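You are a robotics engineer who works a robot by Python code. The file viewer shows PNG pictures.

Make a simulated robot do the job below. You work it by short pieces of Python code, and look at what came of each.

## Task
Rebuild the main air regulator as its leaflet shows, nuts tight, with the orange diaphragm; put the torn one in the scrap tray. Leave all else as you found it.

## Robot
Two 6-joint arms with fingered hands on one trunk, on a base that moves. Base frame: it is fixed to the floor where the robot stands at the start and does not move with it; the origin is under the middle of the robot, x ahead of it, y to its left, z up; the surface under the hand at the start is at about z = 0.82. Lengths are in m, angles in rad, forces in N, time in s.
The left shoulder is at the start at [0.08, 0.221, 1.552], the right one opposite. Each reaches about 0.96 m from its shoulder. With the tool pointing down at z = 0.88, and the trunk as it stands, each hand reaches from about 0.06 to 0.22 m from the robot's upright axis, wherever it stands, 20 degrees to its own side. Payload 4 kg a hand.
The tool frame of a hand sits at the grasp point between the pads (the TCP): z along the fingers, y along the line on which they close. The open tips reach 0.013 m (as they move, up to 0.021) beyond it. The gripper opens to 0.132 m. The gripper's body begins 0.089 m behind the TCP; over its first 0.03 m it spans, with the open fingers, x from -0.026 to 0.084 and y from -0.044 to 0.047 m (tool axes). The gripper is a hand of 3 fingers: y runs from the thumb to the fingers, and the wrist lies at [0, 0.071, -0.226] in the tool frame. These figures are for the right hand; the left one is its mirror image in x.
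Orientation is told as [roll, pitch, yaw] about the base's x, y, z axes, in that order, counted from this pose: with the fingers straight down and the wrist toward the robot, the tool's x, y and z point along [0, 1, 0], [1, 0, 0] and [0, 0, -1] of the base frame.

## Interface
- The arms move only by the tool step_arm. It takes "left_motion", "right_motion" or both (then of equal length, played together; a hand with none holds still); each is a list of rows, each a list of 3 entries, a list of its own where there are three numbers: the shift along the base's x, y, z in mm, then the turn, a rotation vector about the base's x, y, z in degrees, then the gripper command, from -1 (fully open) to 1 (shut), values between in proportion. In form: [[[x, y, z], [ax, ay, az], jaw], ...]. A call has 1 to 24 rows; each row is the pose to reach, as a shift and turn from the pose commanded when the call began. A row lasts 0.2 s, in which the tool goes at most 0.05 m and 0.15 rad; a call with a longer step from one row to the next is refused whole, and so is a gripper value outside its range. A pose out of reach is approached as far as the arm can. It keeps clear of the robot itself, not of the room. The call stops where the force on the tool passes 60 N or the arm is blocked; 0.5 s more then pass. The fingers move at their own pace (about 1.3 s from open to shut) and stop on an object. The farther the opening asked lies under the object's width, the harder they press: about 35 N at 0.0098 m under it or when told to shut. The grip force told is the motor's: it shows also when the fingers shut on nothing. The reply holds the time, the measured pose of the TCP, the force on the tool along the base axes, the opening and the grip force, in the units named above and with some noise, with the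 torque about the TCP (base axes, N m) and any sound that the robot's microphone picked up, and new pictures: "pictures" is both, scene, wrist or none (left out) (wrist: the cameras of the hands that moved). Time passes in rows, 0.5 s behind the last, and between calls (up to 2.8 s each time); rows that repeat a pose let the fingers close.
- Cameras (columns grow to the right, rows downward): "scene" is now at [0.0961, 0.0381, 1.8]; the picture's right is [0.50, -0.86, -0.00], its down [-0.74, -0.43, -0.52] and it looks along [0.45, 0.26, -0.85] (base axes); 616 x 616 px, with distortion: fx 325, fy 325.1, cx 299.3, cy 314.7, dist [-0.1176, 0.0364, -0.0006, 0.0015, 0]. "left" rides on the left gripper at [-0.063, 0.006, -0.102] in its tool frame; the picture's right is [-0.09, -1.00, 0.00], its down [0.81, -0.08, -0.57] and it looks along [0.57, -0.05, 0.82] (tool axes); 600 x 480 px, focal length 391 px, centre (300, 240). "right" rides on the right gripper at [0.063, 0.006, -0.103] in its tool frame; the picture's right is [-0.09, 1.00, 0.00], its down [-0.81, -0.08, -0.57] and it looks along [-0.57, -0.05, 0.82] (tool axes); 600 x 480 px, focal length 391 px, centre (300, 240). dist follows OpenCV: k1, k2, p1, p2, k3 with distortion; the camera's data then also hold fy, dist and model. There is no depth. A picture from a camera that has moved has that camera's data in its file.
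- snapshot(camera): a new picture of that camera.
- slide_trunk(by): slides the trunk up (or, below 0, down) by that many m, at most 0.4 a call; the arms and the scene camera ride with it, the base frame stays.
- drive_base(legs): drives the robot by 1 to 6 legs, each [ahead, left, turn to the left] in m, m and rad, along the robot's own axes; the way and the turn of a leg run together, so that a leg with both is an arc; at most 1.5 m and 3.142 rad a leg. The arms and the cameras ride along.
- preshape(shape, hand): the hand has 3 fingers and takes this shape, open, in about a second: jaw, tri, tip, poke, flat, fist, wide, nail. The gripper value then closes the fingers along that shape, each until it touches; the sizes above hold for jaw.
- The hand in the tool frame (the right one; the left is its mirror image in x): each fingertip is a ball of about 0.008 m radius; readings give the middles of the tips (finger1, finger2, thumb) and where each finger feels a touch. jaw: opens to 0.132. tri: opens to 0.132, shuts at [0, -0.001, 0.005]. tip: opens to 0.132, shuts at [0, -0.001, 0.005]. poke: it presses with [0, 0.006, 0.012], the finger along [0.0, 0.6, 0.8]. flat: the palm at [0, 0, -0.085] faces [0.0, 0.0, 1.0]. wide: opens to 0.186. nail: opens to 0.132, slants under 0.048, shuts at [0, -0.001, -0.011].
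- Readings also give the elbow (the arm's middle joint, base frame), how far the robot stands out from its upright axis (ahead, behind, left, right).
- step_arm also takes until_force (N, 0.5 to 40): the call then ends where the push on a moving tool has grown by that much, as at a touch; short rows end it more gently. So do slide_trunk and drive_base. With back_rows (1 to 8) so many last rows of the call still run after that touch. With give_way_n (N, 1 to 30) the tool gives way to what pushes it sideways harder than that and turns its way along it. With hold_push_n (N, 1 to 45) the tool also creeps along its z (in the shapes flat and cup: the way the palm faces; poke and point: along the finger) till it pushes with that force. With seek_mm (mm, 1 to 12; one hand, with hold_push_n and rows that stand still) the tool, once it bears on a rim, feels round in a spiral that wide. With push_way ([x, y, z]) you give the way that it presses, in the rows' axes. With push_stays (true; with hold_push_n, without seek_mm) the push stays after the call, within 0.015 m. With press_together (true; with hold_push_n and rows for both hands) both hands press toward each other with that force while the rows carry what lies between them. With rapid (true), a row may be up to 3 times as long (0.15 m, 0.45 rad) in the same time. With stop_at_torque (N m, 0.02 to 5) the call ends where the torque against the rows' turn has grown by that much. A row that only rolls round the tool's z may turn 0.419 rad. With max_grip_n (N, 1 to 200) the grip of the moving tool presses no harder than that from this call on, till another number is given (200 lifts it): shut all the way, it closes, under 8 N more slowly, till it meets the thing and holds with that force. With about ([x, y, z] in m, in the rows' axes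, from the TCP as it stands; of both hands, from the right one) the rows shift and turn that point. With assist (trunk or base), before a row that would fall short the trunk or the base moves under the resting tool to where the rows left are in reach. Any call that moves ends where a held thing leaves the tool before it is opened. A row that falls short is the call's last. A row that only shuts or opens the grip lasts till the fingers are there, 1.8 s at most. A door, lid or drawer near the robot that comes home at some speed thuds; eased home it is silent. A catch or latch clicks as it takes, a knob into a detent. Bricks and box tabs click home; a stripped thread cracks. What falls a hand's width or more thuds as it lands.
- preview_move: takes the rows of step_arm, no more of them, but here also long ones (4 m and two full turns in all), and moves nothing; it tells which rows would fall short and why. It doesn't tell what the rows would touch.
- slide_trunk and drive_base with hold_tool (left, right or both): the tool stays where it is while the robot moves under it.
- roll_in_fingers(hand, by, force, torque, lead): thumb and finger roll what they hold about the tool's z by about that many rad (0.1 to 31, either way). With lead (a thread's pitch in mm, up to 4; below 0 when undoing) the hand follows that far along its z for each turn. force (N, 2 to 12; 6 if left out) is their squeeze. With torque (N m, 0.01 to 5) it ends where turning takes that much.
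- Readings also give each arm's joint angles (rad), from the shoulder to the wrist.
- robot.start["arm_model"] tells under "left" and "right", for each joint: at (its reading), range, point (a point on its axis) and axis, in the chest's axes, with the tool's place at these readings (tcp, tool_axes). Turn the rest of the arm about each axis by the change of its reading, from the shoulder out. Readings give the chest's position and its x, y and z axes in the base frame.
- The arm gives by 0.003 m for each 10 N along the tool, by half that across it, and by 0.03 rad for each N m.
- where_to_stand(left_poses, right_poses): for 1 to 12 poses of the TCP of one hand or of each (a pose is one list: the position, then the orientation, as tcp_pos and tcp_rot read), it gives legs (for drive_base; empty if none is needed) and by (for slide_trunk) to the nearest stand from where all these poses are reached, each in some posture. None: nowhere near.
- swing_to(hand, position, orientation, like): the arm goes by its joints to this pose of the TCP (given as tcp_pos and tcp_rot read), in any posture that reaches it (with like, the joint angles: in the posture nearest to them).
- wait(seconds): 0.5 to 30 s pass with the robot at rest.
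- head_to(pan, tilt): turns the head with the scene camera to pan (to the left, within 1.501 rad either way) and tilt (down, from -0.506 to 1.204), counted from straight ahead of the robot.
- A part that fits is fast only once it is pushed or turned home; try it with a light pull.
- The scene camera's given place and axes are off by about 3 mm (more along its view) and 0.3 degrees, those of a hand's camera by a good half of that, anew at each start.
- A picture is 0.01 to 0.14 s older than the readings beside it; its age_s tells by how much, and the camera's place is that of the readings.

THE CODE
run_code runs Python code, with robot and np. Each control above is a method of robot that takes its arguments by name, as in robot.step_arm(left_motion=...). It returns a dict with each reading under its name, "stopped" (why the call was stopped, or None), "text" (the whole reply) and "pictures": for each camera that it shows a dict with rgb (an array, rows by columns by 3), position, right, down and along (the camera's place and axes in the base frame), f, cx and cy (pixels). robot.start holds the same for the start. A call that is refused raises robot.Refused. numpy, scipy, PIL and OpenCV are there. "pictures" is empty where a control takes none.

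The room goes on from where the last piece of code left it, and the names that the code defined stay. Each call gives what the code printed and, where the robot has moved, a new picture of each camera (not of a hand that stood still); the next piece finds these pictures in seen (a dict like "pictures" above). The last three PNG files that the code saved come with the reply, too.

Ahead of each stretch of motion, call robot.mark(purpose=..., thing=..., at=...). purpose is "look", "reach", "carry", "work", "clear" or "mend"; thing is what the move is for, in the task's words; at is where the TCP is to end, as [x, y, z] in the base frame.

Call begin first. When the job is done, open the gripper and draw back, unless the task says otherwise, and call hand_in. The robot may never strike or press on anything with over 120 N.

Request:
begin()

```text
The code runs in /workdir/runs/start0.
time_s: 0.0
left_tcp_pos: [0.5297, 0.6849, 1.1352]
left_tcp_rot: [-0.002, 0.001, 0.001]
left_contact_force: [0.0, -0.2, 0.2]
left_torque: [0.0, 0.0, 0.0]
left_finger_gap: 0.1321
left_finger_force: 0.2
left_shape: jaw
left_fingertips: [[-0.0117, 0.0743, 0.0047], [0.0118, 0.074, 0.0053], [-0.0004, -0.0749, 0.0036]]
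left_joint angles: [0.73, 1.115, 0.0, 0.4, -0.494, -2.021, -0.831]
left_elbow: [0.3469, 0.4549, 1.42]
right_tcp_pos: [0.6676, 0.0135, 1.1357]
right_tcp_rot: [-0.001, 0.003, 0.0]
right_contact_force: [-1.0, 0.4, -0.4]
right_torque: [-0.03, -0.06, -0.01]
right_finger_gap: 0.1319
right_finger_force: 0.1
right_shape: jaw
right_fingertips: [[0.0116, 0.0738, 0.0049], [-0.0122, 0.0736, 0.0047], [-0.0007, -0.0754, 0.004]]
right_joint angles: [-0.342, 1.274, 0.0, 0.068, 0.239, -1.998, 0.367]
right_elbow: [0.427, -0.0951, 1.4789]
trunk travel left (down, up): [-0.804, 0.036]
robot x, y, heading: [0.0009, 0.0017, -0.005]
stands out: [0.803, 0.29, 0.741, 0.309]
chest position: [0.0063, 0.0031, 1.5526]
chest axes: [[1.0, 0.0, -0.0038], [0.0, 1.0, -0.0021], [0.0038, 0.0021, 1.0]]
head pan, tilt: [0.525, 1.019]
at 0 s; pictures: scene, right, left
```

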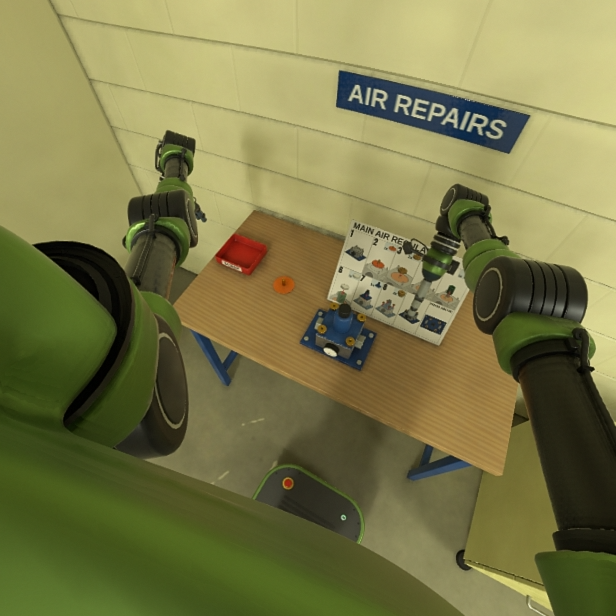

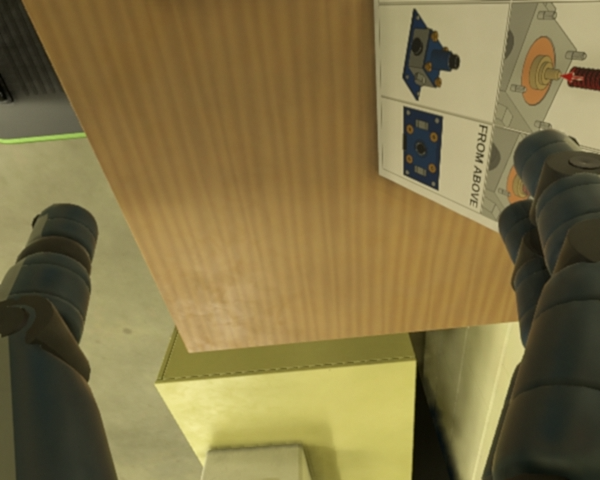

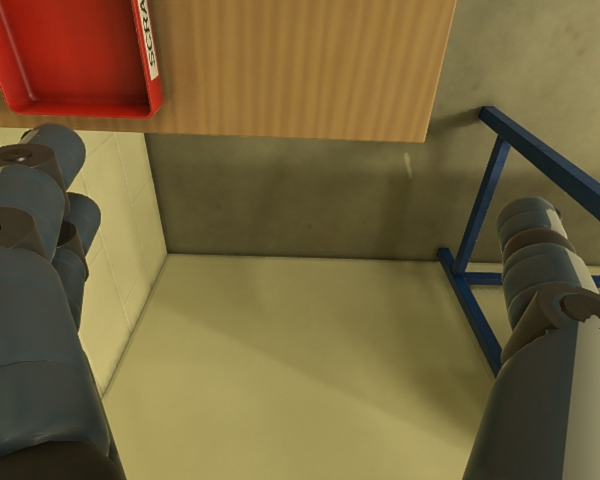

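```python
import numpy as np, cv2, os
from PIL import Image
print(os.getcwd())
print(robot.start.keys())
P=robot.start['pictures']
for k,v in P.items():
    print(k,{a:(b if a!='rgb' else b.shape) for a,b in v.items()})
print(robot.start['arm_model'])
def crop(p,box,s,name):
    im=Image.fromarray(p['rgb'] if isinstance(p,dict) else p).crop(box)
    im=im.resize((int(im.width*s),int(im.height*s)),Image.LANCZOS); im.save(name)
crop(P['scene'],(290,200,490,380),5,'a.png')
crop(P['scene'],(190,200,390,380),5,'b.png')
```

```text
/workdir/runs/start0
dict_keys(['stopped', 'text', 'time_s', 'left_tcp_pos', 'left_tcp_rot', 'left_contact_force', 'left_torque', 'left_finger_gap', 'left_finger_force', 'left_shape', 'left_fingertips', 'left_joint angles', 'left_elbow', 'right_tcp_pos', 'right_tcp_rot', 'right_contact_force', 'right_torque', 'right_finger_gap', 'right_finger_force', 'right_shape', 'right_fingertips', 'right_joint angles', 'right_elbow', 'trunk travel left (down, up)', 'robot x, y, heading', 'stands out', 'chest position', 'chest axes', 'head pan, tilt', 'pictures', 'arm_model'])
scene {'position': array([0.0961, 0.0381, 1.8   ]), 'right': array([ 5.022e-01, -8.648e-01, -1.000e-04]), 'down': array([-0.7386, -0.4288, -0.5202]), 'along': array([ 0.4498,  0.2613, -0.854 ]), 'f': 325.0, 'cx': 299.3, 'cy': 314.7, 'fy': 325.1, 'dist': array([-0.1176,  0.0364, -0.0006,  0.0015,  0.    ]), 'model': 'radial', 'age_s': 0.114, 'rgb': (616, 616, 3)}
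right {'position': array([0.6732, 0.0767, 1.2385]), 'right': array([ 0.9956, -0.0942, -0.0015]), 'down': array([-0.076 , -0.8134,  0.5767]), 'along': array([-0.0555, -0.574 , -0.817 ]), 'f': 390.6, 'cx': 300.0, 'cy': 240.0, 'age_s': 0.118, 'rgb': (480, 600, 3)}
left {'position': array([0.5371, 0.6222, 1.2372]), 'right': array([-0.9955, -0.0943,  0.0025]), 'down': array([-0.0758,  0.8152,  0.5741]), 'along': array([-0.0561,  0.5713, -0.8188]), 'f': 390.6, 'cx': 300.0, 'cy': 240.0, 'age_s': 0.111, 'rgb': (480, 600, 3)}
{'left': {'at': [0.72885, 1.11509, 0.0, 0.40055, -0.49445, -2.02196, -0.83078], 'range': [[-1.8675, 1.8675], [-1.15192, 2.16421], [0.0, 0.0], [0.03491, 2.56563], [-2.86234, 2.86234], [-2.00713, 2.00713], [-3.00197, 3.00197]], 'point': [[0.0737, 0.2174, 0.1045], [0.0741, 0.2176, 0.0009], [0.1496, 0.285, -0.0482], [0.3382, 0.4532, -0.1286], [0.4183, 0.5247, -0.1721], [0.5916, 0.6794, -0.184], [0.5469, 0.6795, -0.2378]], 'axis': [[-0.0038, -0.0021, 1.0], [0.666, -0.746, 0.001], [0.0, 0.0, 0.0], [0.666, -0.746, 0.001], [-0.745, -0.6651, 0.051], [0.5685, -0.6731, -0.473], [0.6388, -0.0011, 0.7693]], 'slides': [False, False, False, False, False, False, False], 'tcp': [0.5221, 0.6798, -0.4099], 'tool_axes': [[-0.0005, 1.0, 0.0019], [1.0, 0.0005, 0.0051], [0.0051, 0.0019, -1.0]]}, 'right': {'at': [-0.34139, 1.27392, 0.0, 0.06842, 0.23876, -1.99823, 0.366], 'range': [[-1.8675, 1.8675], [-1.15192, 2.16421], [0.0, 0.0], [0.03491, 2.56563], [-2.86234, 2.86234], [-2.00713, 2.00713], [-3.00197, 3.00197]], 'point': [[0.0737, -0.2243, 0.1036], [0.0741, -0.2241, 0.0], [0.1756, -0.188, -0.0325], [0.4227, -0.1002, -0.0719], [0.5153, -0.0672, -0.1332], [0.729, 0.0087, -0.1849], [0.6843, 0.0089, -0.2388]], 'axis': [[0.0038, 0.0021, -1.0], [0.3347, -0.9423, -0.0007], [0.0, 0.0, 0.0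], [0.3347, -0.9423, -0.0007], [0.9187, 0.3265, -0.2223], [0.2757, -0.933, -0.2312], [-0.6383, 0.0022, -0.7698]], 'slides': [False, False, False, False, False, False, False], 'tcp': [0.6596, 0.0094, -0.4109], 'tool_axes': [[-0.0002, 1.0, 0.003], [1.0, 0.0001, 0.0059], [0.0059, 0.003, -1.0]]}}
at 0 s; pictures: a.png, b.png
```

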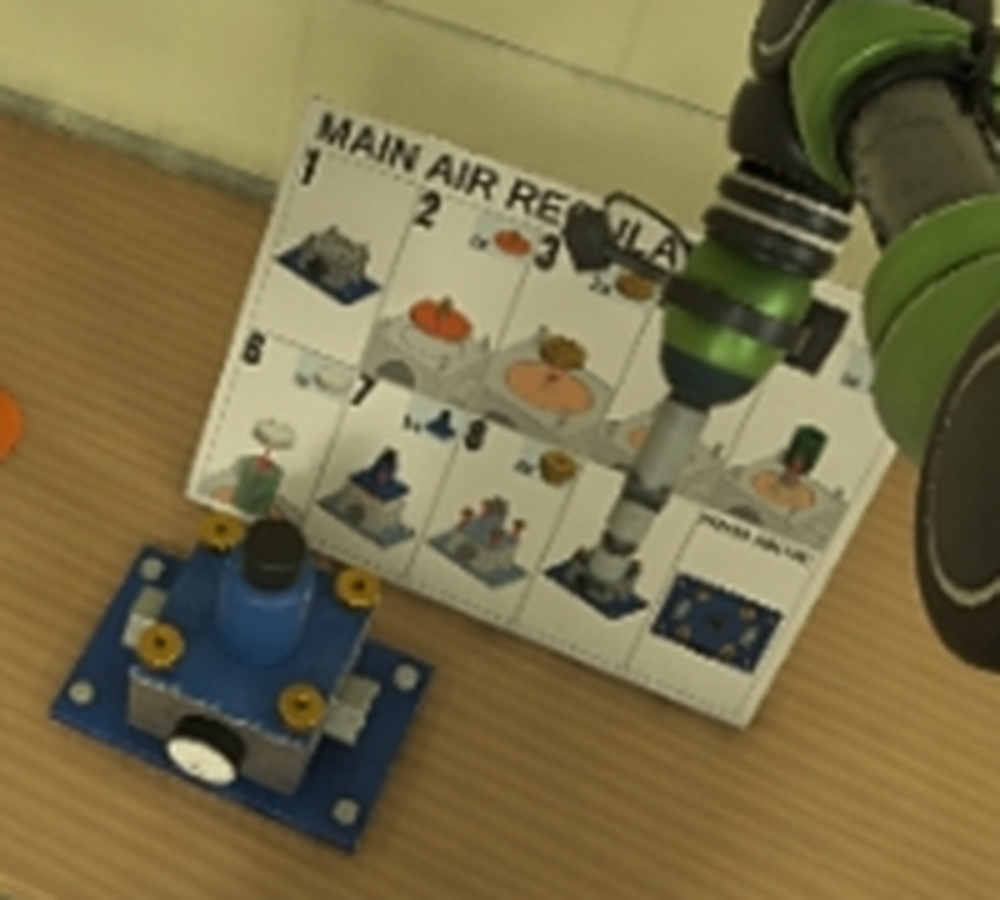

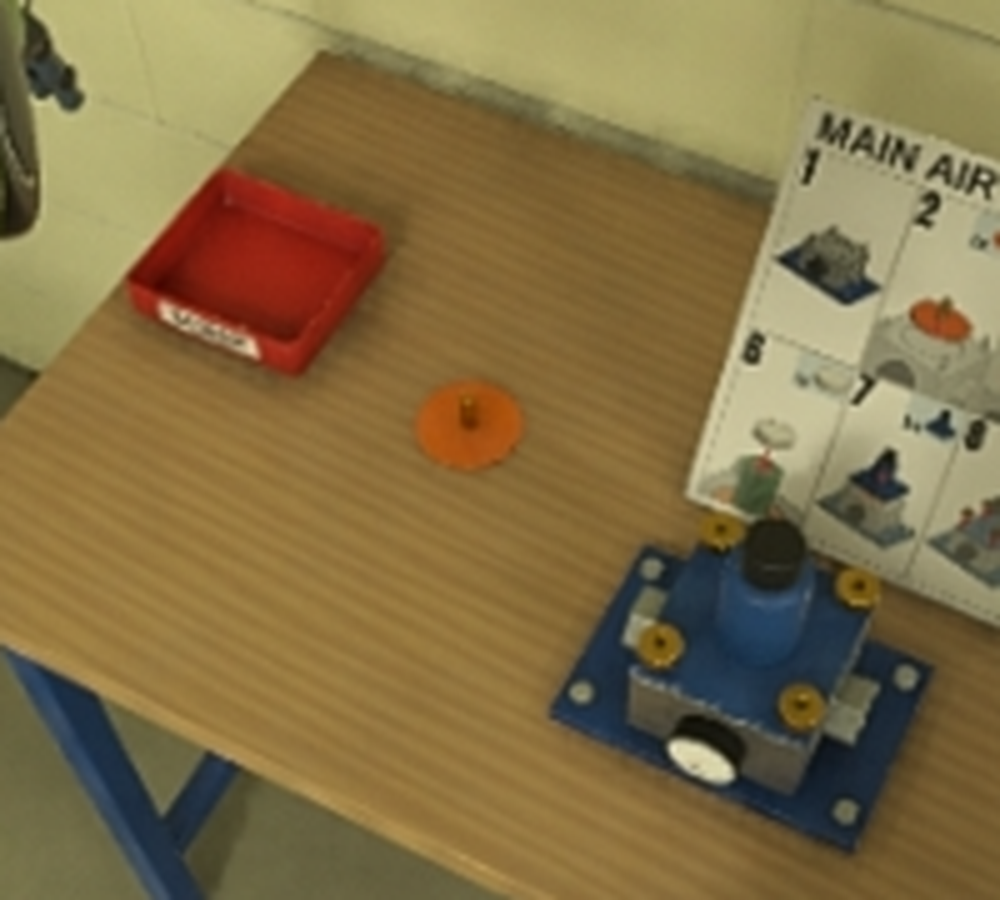

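```python
from scipy.spatial.transform import Rotation as Rot
def ray(p,u,v):
    if 'dist' in p:
        K=np.array([[p['f'],0,p['cx']],[0,p.get('fy',p['f']),p['cy']],[0,0,1]])
        xy=cv2.undistortPointsIter(np.array([[[u,v]]],float),K,np.array(p['dist']),None,None,(3,100,1e-9))[0,0]
    else:
        xy=((u-p['cx'])/p['f'],(v-p['cy'])/p['f'])
    d=np.array(p['along'])+xy[0]*np.array(p['right'])+xy[1]*np.array(p['down'])
    return d/np.linalg.norm(d)
def hit(p,u,v,z):
    d=ray(p,u,v); o=np.array(p['position']); return o+d*(z-o[2])/d[2]
def proj(p,X):
    X=np.atleast_2d(np.array(X,float))-np.array(p['position'])
    x=X@np.array(p['right']);y=X@np.array(p['down']);z=X@np.array(p['along'])
    x=x/z;y=y/z
    if 'dist' in p:
        k1,k2,p1,p2,k3=p['dist']; r2=x*x+y*y; g=1+k1*r2+k2*r2**2+k3*r2**3
        x,y=x*g+2*p1*x*y+p2*(r2+2*x*x), y*g+p1*(r2+2*y*y)+2*p2*x*y
    return np.stack([p['f']*x+p['cx'],p.get('fy',p['f'])*y+p['cy']],1).squeeze()
def tri(obs):
    A=np.zeros((3,3));b=np.zeros(3)
    for p,u,v in obs:
        d=ray(p,u,v);M=np.eye(3)-np.outer(d,d);A+=M;b+=M@np.array(p['position'])
    X=np.linalg.solve(A,b)
    return X,[np.round(proj(p,X)-[u,v],1).tolist() for p,u,v in obs]
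np.set_printoptions(precision=4,suppress=True)
S0=P['scene']
for n,(u,v,z) in dict(dia=(283.8,284.8,.822),trayFL=(216,259,.82),trayFR=(249.5,274.5,.82),plFL=(300.5,342.5,.825),plFR=(360.5,370,.825),plBR=(376.5,333.5,.825),plBL=(318.5,309.5,.825),
   lfBL=(327.5,299,.82),lfBR=(439,345,.82),tabFL=(175,303,.82),tabFR=(503,475,.82),tabBL=(254,210,.82),
   n1=(322,329,.89),n2=(350,341,.89),n3=(361.5,317.5,.89),n4=(334,305.5,.89),knob=(345,309,.96)).items():
    print(n,hit(S0,u,v,z))
print(hit(P['right'],379,173,.82),hit(P['right'],188,351,.82),hit(P['left'],425,142,.82))
print(tri([(S0,439,345),(P['right'],379,173)]),tri([(S0,503,475),(P['right'],188,351)]),tri([(S0,175,303),(P['left'],425,142)]))
crop(P['right'],(360,0,600,240),4,'a.png')
```

```text
dia [0.6952 0.4532 0.822 ]
trayFL [0.6702 0.7566 0.82  ]
trayFR [0.6724 0.594  0.82  ]
plFL [0.5176 0.2784 0.825 ]
plFR [0.5287 0.0628 0.825 ]
plBR [0.6769 0.0708 0.825 ]
plBL [0.6625 0.2884 0.825 ]
lfBL [0.7217 0.2828 0.82  ]
lfBR [ 0.7465 -0.1344  0.82  ]
tabFL [0.426  0.7589 0.82  ]
tabFR [ 0.44   -0.4339  0.82  ]
tabBL [0.9843 0.7886 0.82  ]
n1 [0.5656 0.227  0.89  ]
n2 [0.5717 0.1307 0.89  ]
n3 [0.6683 0.1351 0.89  ]
n4 [0.6647 0.2344 0.89  ]
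knob [0.6265 0.1843 0.96  ]
[ 0.7458 -0.1305  0.82  ] [ 0.4407 -0.4222  0.82  ] [0.3829 0.7682 0.82  ]
(array([ 0.7472, -0.1335,  0.817 ]), [[-0.5, 0.1], [0.8, 1.2]]) (array([ 0.439 , -0.4328,  0.8152]), [[-1.3, 0.3], [1.3, 1.8]]) (array([0.4072, 0.7402, 0.8649]), [[-3.7, -0.9], [-4.3, -12.8]])
at 0 s; pictures: a.png
```

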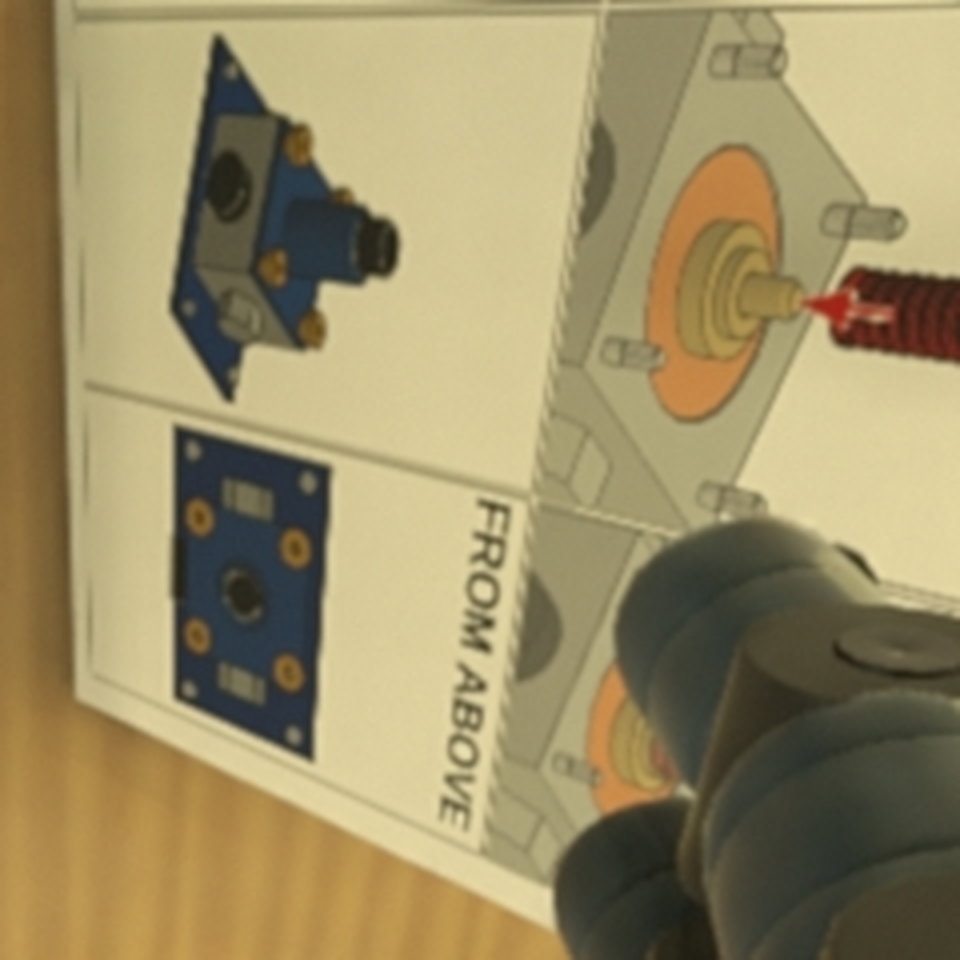

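```python
from scipy.optimize import least_squares
AM=robot.start['arm_model']
R0=np.array([[0,1,0],[1,0,0],[0,0,-1.]]).T
def rpy2R(r): return Rot.from_euler('xyz',r).as_matrix()@R0
def R2rpy(R): return Rot.from_matrix(R@R0.T).as_euler('xyz')
print(np.array(robot.start['chest axes']), AM['right']['tool_axes'])
def fk(h,q,full=False):
    m=AM[h]; T=np.eye(4); pts=[]
    for i in range(7):
        a=np.array(m['axis'][i]);p=np.array(m['point'][i])
        pts.append((T@np.r_[p,1])[:3])
        if np.linalg.norm(a)<.5: continue
        R=Rot.from_rotvec(a/np.linalg.norm(a)*(q[i]-m['at'][i])).as_matrix()
        Ti=np.eye(4);Ti[:3,:3]=R;Ti[:3,3]=p-R@p;T=T@Ti
    pos=(T@np.r_[m['tcp'],1])[:3];R=T[:3,:3]@np.array(m['tool_axes']).T
    return (pos,R,pts) if full else (pos,R)
idx=[0,1,3,4,5,6]
def ik(h,pos,R,chest,q0):
    m=AM[h];rg=np.array(m['range'])[idx]
    def f(x):
        q=np.zeros(7);q[idx]=x;p,Rr=fk(h,q)
        return np.r_[p+chest-pos,0.2*Rot.from_matrix(Rr@R.T).as_rotvec()]
    x0=np.clip(np.array(q0)[idx],rg[:,0]+1e-3,rg[:,1]-1e-3)
    s=least_squares(f,x0,bounds=(rg[:,0],rg[:,1]),max_nfev=60)
    q=np.zeros(7);q[idx]=s.x
    return q,np.linalg.norm(s.fun)
print(hit(S0,320,483,0.25),hit(S0,320,483,0.35))
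for h in ['left','right']:
  for cz in [1.35,1.25,1.15]:
    print(h,cz)
    for yaw in [-135,-90,-45,0,45,90,135]:
        s=''
        for z in [0.84,0.92,1.05]:
            q,e=ik(h,np.array([.61,.18,z]),rpy2R([0,0,np.radians(yaw)]),np.array([0.006,0.003,cz]),AM[h]['at'])
            s+=f' | {np.round(q[idx],2)} {e:.3f}'
        print(yaw,s)
```

```text
[[ 1.      0.     -0.0038]
 [ 0.      1.     -0.0021]
 [ 0.0038  0.0021  1.    ]] [[-0.0002, 1.0, 0.003], [1.0, 0.0001, 0.0059], [0.0059, 0.003, -1.0]]
[0.2161 0.0046 0.25  ] [0.2084 0.0068 0.35  ]
left 1.35
-135  | [-0.19  0.3   1.55 -0.56 -1.44 -2.21] 0.000 | [-0.19  0.36  1.7  -0.56 -1.62 -2.33] 0.000 | [-0.19  0.55  1.84 -0.59 -1.89 -2.51] 0.000
-90  | [-0.21  0.45  1.33 -0.71 -1.87 -1.55] 0.000 | [-0.21  0.49  1.49 -0.77 -2.01 -1.7 ] 0.003 | [-0.2   1.39  0.03 -0.72 -1.98 -1.49] 0.112
-45  | [-0.16  0.97  0.31 -0.42 -2.01 -0.68] 0.044 | [-0.15  1.21  0.03 -0.42 -2.01 -0.69] 0.064 | [-0.12  1.37  0.03 -0.47 -2.01 -0.93] 0.116
0  | [-0.07  1.11  0.03  0.05 -1.98  0.07] 0.034 | [-0.07  1.2   0.03  0.05 -2.01  0.08] 0.068 | [-0.08  1.35  0.03  0.06 -2.01  0.13] 0.141
45  | [ 0.02  1.1   0.03  0.48 -1.84  0.73] 0.047 | [ 0.01  1.21  0.03  0.5  -2.01  0.81] 0.067 | [-0.02  1.38  0.03  0.54 -2.01  1.06] 0.109
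90  | [ 0.06  0.42  1.38  0.72 -1.78  1.68] 0.000 | [ 0.06  1.2   0.03  0.71 -1.7   1.45] 0.097 | [ 0.05  1.39  0.03  0.73 -1.91  1.62] 0.119
135  | [ 0.02  0.28  1.58  0.49 -1.37  2.36] 0.000 | [ 0.02  0.34  1.74  0.48 -1.56  2.46] 0.000 | [ 0.02  1.41  0.03  0.53 -1.55  2.32] 0.151
left 1.25
-135  | [-0.19  0.39  1.73 -0.56 -1.67 -2.36] 0.000 | [-0.19  0.5   1.82 -0.58 -1.83 -2.46] 0.000 | [-0.18  1.57  0.03 -0.58 -1.75 -2.26] 0.150
-90  | [-0.21  0.5   1.54 -0.78 -2.01 -1.75] 0.011 | [-0.22  0.53  1.68 -0.87 -2.01 -1.91] 0.042 | [-0.18  1.55  0.03 -0.73 -2.01 -1.66] 0.120
-45  | [-0.14  1.23  0.03 -0.43 -2.01 -0.73] 0.071 | [-0.12  1.33  0.03 -0.46 -2.01 -0.87] 0.104 | [-0.1   1.52  0.03 -0.53 -2.01 -1.11] 0.151
0  | [-0.07  1.22  0.03  0.05 -2.01  0.09] 0.080 | [-0.08  1.31  0.03  0.06 -2.01  0.12] 0.125 | [-0.08  1.49  0.03  0.08 -2.01  0.19] 0.188
45  | [ 0.01  1.23  0.03  0.5  -2.01  0.85] 0.072 | [-0.01  1.34  0.03  0.53 -2.01  1.  ] 0.099 | [-0.03  1.53  0.03  0.59 -2.01  1.24] 0.140
90  | [ 0.06  1.23  0.03  0.71 -1.74  1.48] 0.101 | [ 0.05  1.35  0.03  0.72 -1.86  1.58] 0.115 | [ 0.04  1.55  0.03  0.74 -2.01  1.75] 0.124
135  | [ 0.02  0.37  1.77  0.48 -1.6   2.49] 0.000 | [ 0.03  1.36  0.03  0.54 -1.5   2.28] 0.148 | [ 0.01  1.57  0.03  0.51 -1.69  2.4 ] 0.155
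left 1.15
-135  | [-0.19  0.53  1.84 -0.59 -1.87 -2.49] 0.000 | [-0.18  1.52  0.03 -0.58 -1.71 -2.24] 0.150 | [-0.17  1.74  0.03 -0.57 -1.85 -2.35] 0.143
-90  | [-0.2   1.38  0.03 -0.71 -1.96 -1.48] 0.111 | [-0.19  1.5   0.03 -0.73 -2.01 -1.61] 0.118 | [-0.17  1.71  0.03 -0.75 -2.01 -1.8 ] 0.123
-45  | [-0.12  1.36  0.03 -0.46 -2.01 -0.91] 0.112 | [-0.11  1.48  0.03 -0.51 -2.01 -1.06] 0.141 | [-0.1   1.69  0.03 -0.6  -2.01 -1.28] 0.174
0  | [-0.08  1.34  0.03  0.06 -2.01  0.13] 0.135 | [-0.08  1.45  0.03  0.08 -2.01  0.17] 0.175 | [-0.09  1.65  0.03  0.13 -2.01  0.29] 0.223
45  | [-0.02  1.36  0.03  0.54 -2.01  1.04] 0.106 | [-0.03  1.48  0.03  0.58 -2.01  1.19] 0.132 | [-0.03  1.69  0.03  0.66 -2.01  1.4 ] 0.160
90  | [ 0.05  1.38  0.03  0.73 -1.89  1.61] 0.117 | [ 0.04  1.5   0.03  0.74 -1.99  1.7 ] 0.123 | [ 0.03  1.72  0.03  0.75 -2.01  1.89] 0.122
135  | [ 0.02  1.39  0.03  0.53 -1.54  2.31] 0.150 | [ 0.02  1.52  0.03  0.51 -1.65  2.38] 0.155 | [ 0.01  1.75  0.03  0.5  -1.8   2.48] 0.148
right 1.35
-135  | [-0.63  1.14  0.03  0.18 -0.64  2.87] 0.043 | [-0.63  1.26  0.03  0.15 -0.84  2.91] 0.062 | [-0.63  1.45  0.03  0.12 -1.1   2.96] 0.079
-90  | [-0.55  1.14  0.03  0.74 -0.99  1.77] 0.022 | [-0.55  1.25  0.03  0.67 -1.15  1.89] 0.041 | [-0.55  1.44  0.03  0.62 -1.36  2.04] 0.058
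-45  | [-0.55  1.07  0.21  0.68 -1.47  1.19] 0.009 | [-0.54  1.26  0.03  0.68 -1.54  1.22] 0.007 | [-0.54  1.44  0.03  0.68 -1.74  1.36] 0.023
0  | [-0.59  1.08  0.21  0.38 -1.75  0.57] 0.036 | [-0.59  1.19  0.21  0.39 -1.91  0.62] 0.019 | [-0.59  1.44  0.03  0.41 -2.01  0.68] 0.011
45  | [-0.66  1.09  0.21 -0.08 -1.83 -0.12] 0.043 | [-0.66  1.19  0.21 -0.09 -2.   -0.14] 0.027 | [-0.66  1.43  0.03 -0.1  -2.01 -0.16] 0.039
90  | [-0.73  1.08  0.21 -0.5  -1.67 -0.79] 0.028 | [-0.73  1.18  0.21 -0.52 -1.82 -0.86] 0.011 | [-0.73  1.45  0.03 -0.54 -1.95 -0.93] 0.003
135  | [-0.76  1.14  0.03 -0.74 -1.26 -1.34] 0.001 | [-0.76  1.25  0.03 -0.71 -1.41 -1.44] 0.019 | [-0.76  1.44  0.03 -0.7  -1.61 -1.59] 0.036
right 1.25
-135  | [-0.63  1.29  0.03  0.14 -0.89  2.92] 0.066 | [-0.63  1.41  0.03  0.13 -1.05  2.95] 0.076 | [-0.63  1.6   0.03  0.11 -1.26  2.98] 0.080
-90  | [-0.55  1.28  0.03  0.66 -1.19  1.92] 0.045 | [-0.55  1.4   0.03  0.63 -1.32  2.01] 0.056 | [-0.56  1.59  0.03  0.59 -1.49  2.13] 0.060
-45  | [-0.54  1.29  0.03  0.67 -1.57  1.24] 0.010 | [-0.54  1.4   0.03  0.68 -1.7   1.33] 0.021 | [-0.55  1.29  0.64  0.78 -2.01  1.69] 0.022
0  | [-0.59  1.22  0.21  0.4  -1.95  0.64] 0.016 | [-0.59  1.39  0.06  0.41 -2.01  0.66] 0.007 | [-0.6   1.57  0.03  0.45 -2.01  0.8 ] 0.047
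45  | [-0.66  1.24  0.16 -0.09 -2.01 -0.14] 0.024 | [-0.66  1.4   0.03 -0.09 -2.01 -0.15] 0.027 | [-0.66  1.56  0.03 -0.11 -2.01 -0.2 ] 0.080
90  | [-0.73  1.21  0.21 -0.53 -1.86 -0.88] 0.008 | [-0.73  1.4   0.03 -0.53 -1.91 -0.9 ] 0.001 | [-0.72  1.58  0.03 -0.57 -2.01 -1.04] 0.020
135  | [-0.75  0.89  0.86 -0.7  -1.69 -1.71] 0.000 | [-0.76  1.4   0.03 -0.7  -1.57 -1.56] 0.033 | [-0.75  1.58  0.03 -0.7  -1.72 -1.69] 0.038
right 1.15
-135  | [-0.63  1.44  0.03  0.12 -1.09  2.95] 0.078 | [-0.63  1.56  0.03  0.11 -1.22  2.97] 0.081 | [-0.63  1.75  0.03  0.11 -1.37  2.99] 0.072
-90  | [-0.55  1.43  0.03  0.62 -1.35  2.03] 0.057 | [-0.56  1.55  0.03  0.6  -1.45  2.11] 0.061 | [-0.56  1.2   1.19  0.62 -1.91  2.48] 0.000
-45  | [-0.54  1.43  0.03  0.68 -1.72  1.35] 0.023 | [-0.55  1.54  0.03  0.69 -1.82  1.43] 0.026 | [-0.55  1.73  0.03  0.72 -1.94  1.55] 0.019
0  | [-0.59  1.43  0.03  0.41 -2.01  0.67] 0.008 | [-0.6   1.53  0.03  0.44 -2.01  0.77] 0.037 | [-0.61  1.71  0.03  0.5  -2.01  0.92] 0.077
45  | [-0.66  1.42  0.03 -0.09 -2.01 -0.16] 0.035 | [-0.66  1.52  0.03 -0.11 -2.01 -0.19] 0.068 | [-0.65  1.69  0.03 -0.13 -2.01 -0.24] 0.115
90  | [-0.73  1.43  0.03 -0.54 -1.94 -0.92] 0.002 | [-0.72  1.54  0.03 -0.56 -2.01 -1.  ] 0.011 | [-0.72  1.72  0.03 -0.62 -2.01 -1.16] 0.045
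135  | [-0.76  1.43  0.03 -0.7  -1.59 -1.58] 0.035 | [-0.75  1.54  0.03 -0.7  -1.69 -1.66] 0.039 | [-0.75  1.73  0.03 -0.71 -1.81 -1.77] 0.031
at 0 s; pictures: none, as the robot has not moved
```

```python
BL=np.array([0.7217,0.2828,0.82]);BR=np.array([0.7465,-0.1335,0.82])
ex=(BR-BL)/np.linalg.norm(BR-BL)
d=ray(S0,353,219.5);o=S0['position']
t=((BL-o)@ex)/(d@ex);TL=o+t*d;print('TL',TL,np.linalg.norm(TL-BL))
for z in [0.9,0.95,1.0,1.05]:
    X=hit(S0,353,219.5,z);print(z,X,np.linalg.norm(X-BL),(X-BL)@ex)
print(hit(S0,330,483,0.3),hit(S0,290,465,0.3),hit(S0,365,510,0.3))
def ikm(h,pos,R,chest):
    sg=1 if h=='left' else -1
    best=None
    for q0 in ([0,0.5,0,1.2,0,-1.5,0],[0,0.5,0,1.2,.6,-1.5,1.6],[0,0.5,0,1.2,-.6,-1.5,-1.6]):
        q,e=ik(h,pos,R,chest,q0)
        if best is None or e<best[1]-1e-4: best=(q,e)
        if e<1e-4: break
    return best
for h in ['right','left']:
 for bx in [0,0.1]:
  for cz in [1.55,1.47,1.40]:
    print(h,'bx',bx,'cz',cz)
    for yaw in [-120,-90,-45,0,45,90,120]:
        s=''
        for z in [0.83,0.91,1.03]:
            q,e=ikm(h,np.array([.61,.18,z]),rpy2R([0,0,np.radians(yaw)]),np.array([0.006+bx,0.003,cz]))
            s+=f' | el {q[3]:.2f} w {q[5]:.2f} r {q[6]:.2f}' if e<1e-3 else f' | --- {e:.3f}            '
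        print(yaw,s)
```

```text
TL [0.8805 0.2923 1.0707] 0.29687572823767266
0.9 [1.064  0.3517 0.9   ] 0.3582394428098485 -0.04846022167561006
0.95 [1.0102 0.3343 0.95  ] 0.32064447440202143 -0.03426440966968225
1.0 [0.9565 0.3169 1.    ] 0.2977929140909935 -0.020068597663754486
1.05 [0.9027 0.2995 1.05  ] 0.2931530667407097 -0.005872785657826582
[ 0.2332 -0.0309  0.3   ] [0.2111 0.1519 0.3   ] [ 0.2116 -0.2044  0.3   ]
right bx 0 cz 1.55
-120  | --- 0.048             | --- 0.007             | el 0.98 w -1.01 r 2.61
-90  | --- 0.061             | --- 0.022             | el 0.80 w -1.20 r 2.00
-45  | --- 0.087             | --- 0.052             | --- 0.012            
0  | --- 0.109             | --- 0.076             | --- 0.039            
45  | --- 0.115             | --- 0.083             | --- 0.046            
90  | --- 0.103             | --- 0.069             | --- 0.031            
120  | --- 0.087             | --- 0.051             | --- 0.011            
right bx 0 cz 1.47
-120  | --- 0.007             | el 0.83 w -0.88 r 2.55 | el 1.19 w -1.22 r 2.68
-90  | --- 0.022             | el 0.59 w -1.08 r 1.90 | el 1.04 w -1.40 r 2.14
-45  | --- 0.052             | --- 0.024             | el 0.55 w -1.71 r 1.37
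0  | --- 0.076             | --- 0.049             | --- 0.021            
45  | --- 0.083             | --- 0.057             | --- 0.029            
90  | --- 0.069             | --- 0.042             | --- 0.013            
120  | --- 0.051             | --- 0.023             | el 0.56 w -1.71 r -1.39
right bx 0 cz 1.4
-120  | el 0.78 w -0.85 r 2.53 | el 1.07 w -1.09 r 2.64 | el 1.30 w -1.38 r 2.73
-90  | el 0.51 w -1.03 r 1.86 | el 0.91 w -1.28 r 2.06 | el 1.16 w -1.54 r 2.23
-45  | --- 0.027             | --- 0.004             | el 0.77 w -1.87 r 1.51
0  | --- 0.052             | --- 0.031             | --- 0.010            
45  | --- 0.060             | --- 0.039             | --- 0.020            
90  | --- 0.045             | --- 0.024             | --- 0.002            
120  | --- 0.026             | --- 0.004             | el 0.78 w -1.87 r -1.52
right bx 0.1 cz 1.55
-120  | el 0.39 w -0.41 r 2.35 | el 1.00 w -0.78 r 2.66 | el 1.40 w -1.13 r 2.78
-90  | --- 0.010             | el 0.87 w -1.01 r 1.97 | el 1.30 w -1.32 r 2.21
-45  | --- 0.039             | --- 0.003             | el 1.02 w -1.73 r 1.50
0  | --- 0.062             | --- 0.029             | el 0.62 w -2.00 r 0.75
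45  | --- 0.071             | --- 0.038             | el 0.21 w -1.96 r -0.03
90  | --- 0.061             | --- 0.027             | el 0.66 w -1.99 r -0.82
120  | --- 0.045             | --- 0.010             | el 0.93 w -1.81 r -1.33
right bx 0.1 cz 1.47
-120  | el 1.00 w -0.78 r 2.66 | el 1.29 w -1.02 r 2.75 | el 1.56 w -1.34 r 2.83
-90  | el 0.87 w -1.01 r 1.97 | el 1.19 w -1.23 r 2.14 | el 1.47 w -1.51 r 2.32
-45  | --- 0.003             | el 0.87 w -1.63 r 1.42 | el 1.22 w -1.89 r 1.65
0  | --- 0.029             | --- 0.002             | --- 0.027            
45  | --- 0.038             | --- 0.011             | --- 0.018            
90  | --- 0.027             | el 0.28 w -1.77 r -0.71 | --- 0.031            
120  | --- 0.010             | el 0.76 w -1.71 r -1.24 | el 1.14 w -1.99 r -1.48
right bx 0.1 cz 1.4
-120  | el 1.26 w -0.99 r 2.74 | el 1.47 w -1.21 r 2.80 | el 1.66 w -1.51 r 2.87
-90  | el 1.16 w -1.20 r 2.13 | el 1.37 w -1.39 r 2.25 | el 1.57 w -1.65 r 2.41
-45  | el 0.83 w -1.60 r 1.39 | el 1.10 w -1.79 r 1.56 | --- 0.001            
0  | --- 0.005             | --- 0.014             | --- 0.041            
45  | --- 0.015             | --- 0.006             | --- 0.057            
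90  | --- 0.003             | --- 0.013             | --- 0.042            
120  | el 0.71 w -1.67 r -1.22 | el 1.02 w -1.88 r -1.39 | --- 0.026            
left bx 0 cz 1.55
-120  | el 0.60 w -1.02 r -1.49 | el 1.08 w -1.27 r -1.74 | el 1.46 w -1.56 r -1.97
-90  | --- 0.009             | el 0.87 w -1.55 r -1.28 | el 1.30 w -1.85 r -1.53
-45  | --- 0.033             | el 0.36 w -1.73 r -0.57 | --- 0.040            
0  | --- 0.040             | --- 0.007             | --- 0.031            
45  | --- 0.029             | el 0.50 w -1.74 r 0.72 | --- 0.033            
90  | --- 0.004             | el 0.94 w -1.47 r 1.42 | el 1.35 w -1.76 r 1.66
120  | el 0.69 w -0.94 r 1.65 | el 1.13 w -1.18 r 1.89 | el 1.50 w -1.47 r 2.10
left bx 0 cz 1.47
-120  | el 1.08 w -1.27 r -1.74 | el 1.36 w -1.47 r -1.90 | el 1.62 w -1.73 r -2.10
-90  | el 0.87 w -1.55 r -1.28 | el 1.19 w -1.76 r -1.45 | el 1.47 w -2.00 r -1.68
-45  | el 0.36 w -1.73 r -0.57 | --- 0.017             | --- 0.092            
0  | --- 0.007             | --- 0.020             | --- 0.131            
45  | el 0.50 w -1.74 r 0.72 | --- 0.007             | --- 0.075            
90  | el 0.94 w -1.47 r 1.42 | el 1.24 w -1.67 r 1.58 | el 1.52 w -1.92 r 1.81
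120  | el 1.13 w -1.18 r 1.89 | el 1.40 w -1.38 r 2.04 | el 1.66 w -1.65 r 2.23
left bx 0 cz 1.4
-120  | el 1.33 w -1.44 r -1.88 | el 1.53 w -1.62 r -2.02 | el 1.72 w -1.86 r -2.21
-90  | el 1.16 w -1.73 r -1.43 | el 1.37 w -1.91 r -1.59 | --- 0.027            
-45  | --- 0.010             | --- 0.048             | --- 0.123            
0  | --- 0.016             | --- 0.039             | --- 0.165            
45  | el 0.93 w -2.01 r 0.87 | --- 0.050             | --- 0.105            
90  | el 1.21 w -1.65 r 1.57 | el 1.42 w -1.82 r 1.71 | --- 0.008            
120  | el 1.37 w -1.36 r 2.02 | el 1.57 w -1.54 r 2.15 | el 1.76 w -1.79 r 2.33
left bx 0.1 cz 1.55
-120  | el 1.16 w -1.19 r -1.59 | el 1.48 w -1.39 r -1.77 | el 1.81 w -1.66 r -1.98
-90  | el 1.00 w -1.49 r -1.18 | el 1.35 w -1.70 r -1.34 | el 1.69 w -1.97 r -1.58
-45  | el 0.74 w -1.76 r -0.55 | --- 0.009             | --- 0.076            
0  | el 0.63 w -1.82 r 0.08 | --- 0.033             | --- 0.107            
45  | el 0.80 w -1.72 r 0.71 | el 1.20 w -1.98 r 0.85 | --- 0.058            
90  | el 1.06 w -1.39 r 1.33 | el 1.40 w -1.59 r 1.50 | el 1.73 w -1.85 r 1.73
120  | el 1.21 w -1.07 r 1.77 | el 1.52 w -1.26 r 1.94 | el 1.85 w -1.55 r 2.14
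left bx 0.1 cz 1.47
-120  | el 1.48 w -1.39 r -1.77 | el 1.71 w -1.57 r -1.91 | el 1.97 w -1.84 r -2.13
-90  | el 1.35 w -1.70 r -1.34 | el 1.59 w -1.88 r -1.50 | --- 0.025            
-45  | --- 0.009             | --- 0.056             | --- 0.111            
0  | --- 0.033             | --- 0.086             | --- 0.144            
45  | el 1.20 w -1.98 r 0.85 | --- 0.039             | --- 0.093            
90  | el 1.40 w -1.59 r 1.50 | el 1.64 w -1.77 r 1.65 | --- 0.002            
120  | el 1.52 w -1.26 r 1.94 | el 1.75 w -1.45 r 2.08 | el 2.01 w -1.74 r 2.28
left bx 0.1 cz 1.4
-120  | el 1.69 w -1.55 r -1.89 | el 1.87 w -1.72 r -2.04 | el 2.07 w -1.99 r -2.27
-90  | el 1.56 w -1.86 r -1.48 | --- 0.004             | --- 0.052            
-45  | --- 0.051             | --- 0.090             | --- 0.140            
0  | --- 0.080             | --- 0.121             | --- 0.174            
45  | --- 0.034             | --- 0.071             | --- 0.120            
90  | el 1.61 w -1.75 r 1.63 | el 1.80 w -1.92 r 1.79 | --- 0.030            
120  | el 1.72 w -1.43 r 2.06 | el 1.91 w -1.62 r 2.19 | el 2.11 w -1.90 r 2.40
at 0 s; pictures: none, as the robot has not moved
```

```python
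import time
C=np.array([.617,.182])
tg={'FL':(C+[-.05,.047],.895,'left',[-135,-120,45]),'BL':(C+[.047,.052],.895,'left',[135,120,-45]),
    'FR':(C+[-.047,-.052],.895,'left',[135,120,-45]),'BR':(C+[.05,-.047],.895,'left',[-135,-120,45]),
    'FRr':(C+[-.047,-.052],.895,'right',[135,120,-45]),'BRr':(C+[.05,-.047],.895,'right',[-135,-120,45]),
    'cL':(C,.87,'left',[90,120,-90]),'cLh':(C,1.06,'left',[90,120,-90]),'cR':(C,.95,'right',[-90,-120,90]),'cRh':(C,1.06,'right',[-90,-120,90]),
    'dia':([.695,.453],.83,'left',[90,120,-90]),'tray':([.73,.67],.85,'left',[90,120,-90]),'tabL':([.52,.40],.83,'left',[90,120,-120]),'tabR':([.55,-.03],.83,'right',[-90,-120,120])}
for bx,by,cz in [(0.04,.17,1.5),(0.04,.17,1.46),(0.08,.17,1.5),(0.08,.17,1.53)]:
    print(bx,by,cz)
    for n,(xy,z,h,yaws) in tg.items():
        s=''
        for yaw in yaws:
            q,e=ikm(h,np.r_[xy,z],rpy2R([0,0,np.radians(yaw)]),np.array([0.006+bx,by,cz]))
            s+=f' | {yaw}: el {q[3]:.2f} w {q[5]:.2f} r {q[6]:.2f}' if e<1e-3 else f' | {yaw}: --- {e:.3f}            '
        print(n,s)
```

```text
0.04 0.17 1.5
FL  | -135: el 1.45 w -1.43 r -1.84 | -120: el 1.38 w -1.58 r -1.62 | 45: el 1.20 w -1.91 r 1.11
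BL  | 135: el 1.22 w -0.99 r 2.43 | 120: el 1.16 w -1.12 r 2.13 | -45: --- 0.009            
FR  | 135: el 1.44 w -0.96 r 2.77 | 120: el 1.41 w -1.06 r 2.43 | -45: --- 0.005            
BR  | -135: el 0.75 w -1.28 r -1.63 | -120: el 0.55 w -1.38 r -1.37 | 45: --- 0.010            
FRr  | 135: el 1.39 w -1.44 r -1.80 | 120: el 1.32 w -1.60 r -1.58 | -45: el 1.16 w -1.88 r 1.14
BRr  | -135: el 1.17 w -0.96 r 2.50 | -120: el 1.11 w -1.07 r 2.18 | 45: --- 0.017            
cL  | 90: el 1.07 w -1.32 r 1.71 | 120: el 1.22 w -1.03 r 2.24 | -90: el 0.72 w -1.69 r -1.02
cLh  | 90: el 1.58 w -1.74 r 2.05 | 120: el 1.71 w -1.50 r 2.50 | -90: --- 0.036            
cR  | -90: el 1.31 w -1.47 r 1.90 | -120: el 1.43 w -1.20 r 2.41 | 90: el 0.98 w -1.92 r -1.13
cRh  | -90: el 1.55 w -1.70 r 2.08 | -120: el 1.67 w -1.47 r 2.54 | 90: --- 0.038            
dia  | 90: --- 0.013             | 120: el 0.55 w -1.09 r 1.53 | -90: --- 0.005            
tray  | 90: --- 0.071             | 120: --- 0.052             | -90: --- 0.039            
tabL  | 90: el 1.37 w -1.62 r 1.34 | 120: el 1.48 w -1.29 r 1.76 | -120: el 1.50 w -1.25 r -1.81
tabR  | -90: el 1.28 w -1.55 r 1.41 | -120: el 1.41 w -1.22 r 1.84 | 120: el 1.39 w -1.29 r -1.74
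0.04 0.17 1.46
FL  | -135: el 1.56 w -1.52 r -1.91 | -120: el 1.50 w -1.67 r -1.69 | 45: el 1.33 w -2.01 r 1.18
BL  | 135: el 1.34 w -1.10 r 2.49 | 120: el 1.29 w -1.22 r 2.20 | -45: el 0.49 w -1.96 r -0.48
FR  | 135: el 1.55 w -1.08 r 2.80 | 120: el 1.53 w -1.16 r 2.49 | -45: --- 0.027            
BR  | -135: el 0.94 w -1.39 r -1.73 | -120: el 0.80 w -1.52 r -1.49 | 45: el 0.44 w -1.64 r 1.05
FRr  | 135: el 1.51 w -1.53 r -1.87 | 120: el 1.44 w -1.69 r -1.66 | -45: el 1.29 w -1.98 r 1.22
BRr  | -135: el 1.30 w -1.07 r 2.55 | -120: el 1.24 w -1.18 r 2.25 | 45: --- 0.004            
cL  | 90: el 1.22 w -1.42 r 1.79 | 120: el 1.36 w -1.13 r 2.30 | -90: el 0.92 w -1.82 r -1.11
cLh  | 90: el 1.65 w -1.82 r 2.12 | 120: el 1.77 w -1.60 r 2.54 | -90: --- 0.053            
cR  | -90: el 1.41 w -1.56 r 1.97 | -120: el 1.53 w -1.30 r 2.46 | 90: --- 0.003            
cRh  | -90: el 1.61 w -1.78 r 2.15 | -120: el 1.73 w -1.57 r 2.58 | 90: --- 0.056            
dia  | 90: el 0.44 w -1.43 r 1.16 | 120: el 0.83 w -1.23 r 1.67 | -90: el 0.65 w -1.37 r -1.39
tray  | 90: --- 0.056             | 120: --- 0.036             | -90: --- 0.023            
tabL  | 90: el 1.51 w -1.71 r 1.42 | 120: el 1.62 w -1.38 r 1.84 | -120: el 1.63 w -1.35 r -1.89
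tabR  | -90: el 1.43 w -1.64 r 1.48 | -120: el 1.55 w -1.32 r 1.92 | 120: el 1.52 w -1.38 r -1.82
0.08 0.17 1.5
FL  | -135: el 1.57 w -1.47 r -1.82 | -120: el 1.51 w -1.63 r -1.61 | 45: el 1.37 w -1.94 r 1.16
BL  | 135: el 1.38 w -1.03 r 2.48 | 120: el 1.33 w -1.16 r 2.18 | -45: el 0.67 w -1.98 r -0.46
FR  | 135: el 1.56 w -0.98 r 2.83 | 120: el 1.54 w -1.07 r 2.49 | -45: --- 0.028            
BR  | -135: el 0.99 w -1.38 r -1.67 | -120: el 0.87 w -1.51 r -1.43 | 45: el 0.65 w -1.66 r 1.09
FRr  | 135: el 1.52 w -1.50 r -1.78 | 120: el 1.45 w -1.65 r -1.57 | -45: el 1.33 w -1.91 r 1.19
BRr  | -135: el 1.34 w -1.00 r 2.55 | -120: el 1.29 w -1.11 r 2.24 | 45: el 0.47 w -1.91 r -0.38
cL  | 90: el 1.25 w -1.35 r 1.77 | 120: el 1.38 w -1.05 r 2.29 | -90: el 0.97 w -1.79 r -1.05
cLh  | 90: el 1.73 w -1.77 r 2.10 | 120: el 1.84 w -1.53 r 2.54 | -90: --- 0.051            
cR  | -90: el 1.46 w -1.49 r 1.95 | -120: el 1.58 w -1.23 r 2.46 | 90: el 1.18 w -2.01 r -1.15
cRh  | -90: el 1.70 w -1.73 r 2.13 | -120: el 1.81 w -1.50 r 2.58 | 90: --- 0.054            
dia  | 90: el 0.57 w -1.43 r 1.14 | 120: el 0.88 w -1.20 r 1.62 | -90: el 0.74 w -1.34 r -1.36
tray  | 90: --- 0.051             | 120: --- 0.031             | -90: --- 0.016            
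tabL  | 90: el 1.49 w -1.64 r 1.34 | 120: el 1.59 w -1.31 r 1.75 | -120: el 1.61 w -1.27 r -1.80
tabR  | -90: el 1.42 w -1.57 r 1.41 | -120: el 1.53 w -1.24 r 1.84 | 120: el 1.51 w -1.32 r -1.74
0.08 0.17 1.53
FL  | -135: el 1.47 w -1.40 r -1.76 | -120: el 1.41 w -1.57 r -1.55 | 45: el 1.26 w -1.87 r 1.10
BL  | 135: el 1.28 w -0.95 r 2.43 | 120: el 1.23 w -1.08 r 2.12 | -45: el 0.37 w -1.80 r -0.40
FR  | 135: el 1.47 w -0.89 r 2.81 | 120: el 1.44 w -0.98 r 2.45 | -45: --- 0.007            
BR  | -135: el 0.85 w -1.29 r -1.59 | -120: el 0.70 w -1.41 r -1.35 | 45: el 0.26 w -1.47 r 0.95
FRr  | 135: el 1.42 w -1.43 r -1.72 | 120: el 1.35 w -1.58 r -1.51 | -45: el 1.23 w -1.83 r 1.13
BRr  | -135: el 1.23 w -0.91 r 2.50 | -120: el 1.18 w -1.03 r 2.18 | 45: --- 0.007            
cL  | 90: el 1.14 w -1.27 r 1.70 | 120: el 1.27 w -0.97 r 2.23 | -90: el 0.81 w -1.70 r -0.98
cLh  | 90: el 1.68 w -1.71 r 2.05 | 120: el 1.79 w -1.46 r 2.50 | -90: --- 0.038            
cR  | -90: el 1.38 w -1.43 r 1.90 | -120: el 1.49 w -1.15 r 2.42 | 90: el 1.08 w -1.93 r -1.09
cRh  | -90: el 1.65 w -1.67 r 2.09 | -120: el 1.75 w -1.43 r 2.55 | 90: --- 0.041            
dia  | 90: --- 0.005             | 120: el 0.68 w -1.10 r 1.52 | -90: el 0.46 w -1.21 r -1.23
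tray  | 90: --- 0.063             | 120: --- 0.044             | -90: --- 0.029            
tabL  | 90: el 1.38 w -1.57 r 1.28 | 120: el 1.48 w -1.24 r 1.69 | -120: el 1.50 w -1.20 r -1.74
tabR  | -90: el 1.31 w -1.50 r 1.35 | -120: el 1.42 w -1.17 r 1.78 | 120: el 1.40 w -1.25 r -1.67
at 0 s; pictures: none, as the robot has not moved
```

```python
robot.mark(purpose="reach",thing="main air regulator",at=[0.778,0.203,1.136])
r=robot.drive_base(legs=[[0.11,0.19,0.0]])
print(r['text'])
S1=r['pictures']['scene']
```

```text
time_s: 2.7
left_tcp_pos: [0.6419, 0.8739, 1.1351]
left_tcp_rot: [-0.003, 0.002, 0.001]
left_contact_force: [-0.4, 1.1, 0.3]
left_torque: [0.0, -0.02, -0.02]
left_finger_gap: 0.1321
left_finger_force: 0.1
left_shape: jaw
left_fingertips: [[-0.0117, 0.0743, 0.0047], [0.0118, 0.074, 0.0053], [-0.0004, -0.0749, 0.0036]]
left_joint angles: [0.728, 1.124, 0.0, 0.382, -0.492, -2.016, -0.826]
left_elbow: [0.4555, 0.6477, 1.4242]
right_tcp_pos: [0.7798, 0.2036, 1.1354]
right_tcp_rot: [-0.001, 0.005, 0.0]
right_contact_force: [0.4, -0.1, -0.2]
right_torque: [0.03, -0.03, -0.02]
right_finger_gap: 0.1319
right_finger_force: 0.1
right_shape: jaw
right_fingertips: [[0.0116, 0.0738, 0.0049], [-0.0122, 0.0736, 0.0047], [-0.0007, -0.0754, 0.004]]
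right_joint angles: [-0.34, 1.26, 0.0, 0.099, 0.239, -2.016, 0.37]
right_elbow: [0.541, 0.0919, 1.4744]
trunk travel left (down, up): [-0.804, 0.036]
robot x, y, heading: [0.1128, 0.1913, -0.0]
stands out: [0.803, 0.29, 0.74, 0.31]
chest position: [0.1167, 0.1934, 1.5502]
chest axes: [[1.0, -0.0002, -0.0034], [0.0002, 1.0, -0.0013], [0.0034, 0.0013, 1.0]]
head pan, tilt: [0.525, 1.019]
at 3 s; pictures: scene, right, left
```

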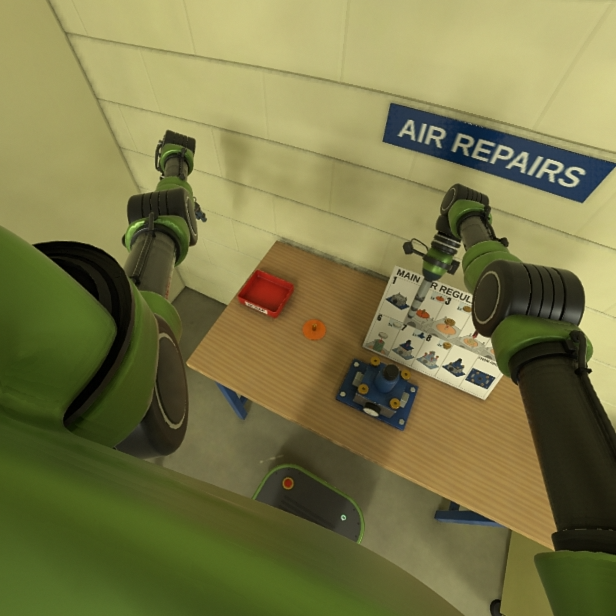

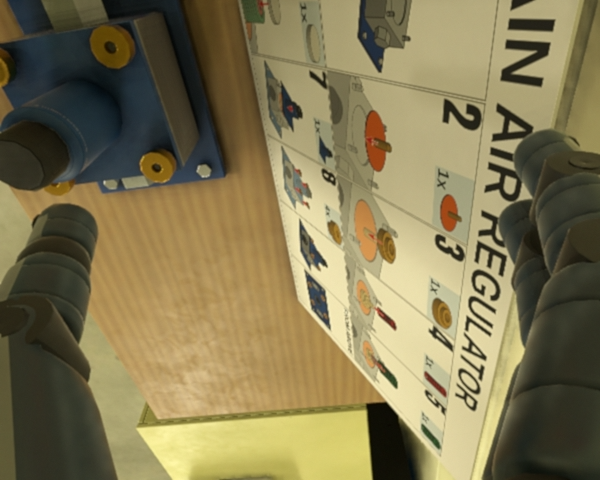

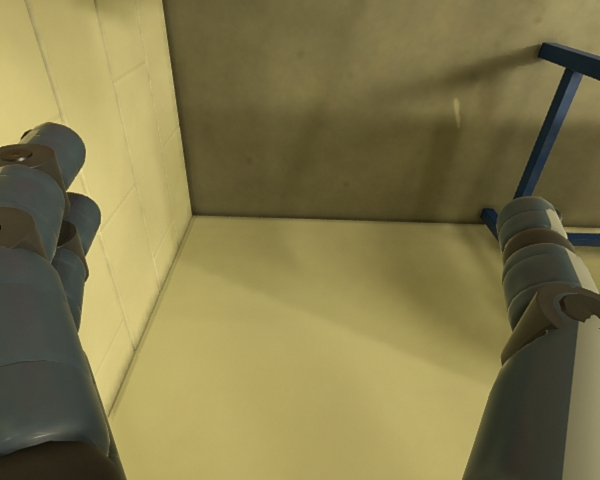

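```python
def snap(cam,n=1):
    ps=[]
    for i in range(n):
        r=robot.snapshot(camera=cam); ps.append(r['pictures'][cam])
    p=dict(ps[0])
    if n>1:
        p['rgb']=np.mean([q['rgb'].astype(float) for q in ps],0).round().astype(np.uint8)
        for k in ['position','right','down','along']: p[k]=np.mean([q[k] for q in ps],0)
    return p
R1=snap('right',4);S1=snap('scene',4)
def rect(p,O,ex,ey,w,h,res):
    us,vs=np.meshgrid(np.arange(int(w/res)),np.arange(int(h/res)))
    X=O+us.reshape(-1,1)*res*np.array(ex)+vs.reshape(-1,1)*res*np.array(ey)
    uv=proj(p,X).reshape(us.shape+(2,)).astype(np.float32)
    return cv2.remap(p['rgb'],uv[...,0],uv[...,1],cv2.INTER_CUBIC)
eyl=(BL-TL)/np.linalg.norm(BL-TL)
Image.fromarray(rect(R1,TL-0.01*ex-0.01*eyl,ex,eyl,0.44,0.32,0.0003)).save('a.png')
crop(R1,(0,0,250,220),4,'b.png')
crop(S1,(320,260,510,440),5,'c.png')
```

```text
at 3 s; pictures: a.png, b.png, c.png
```

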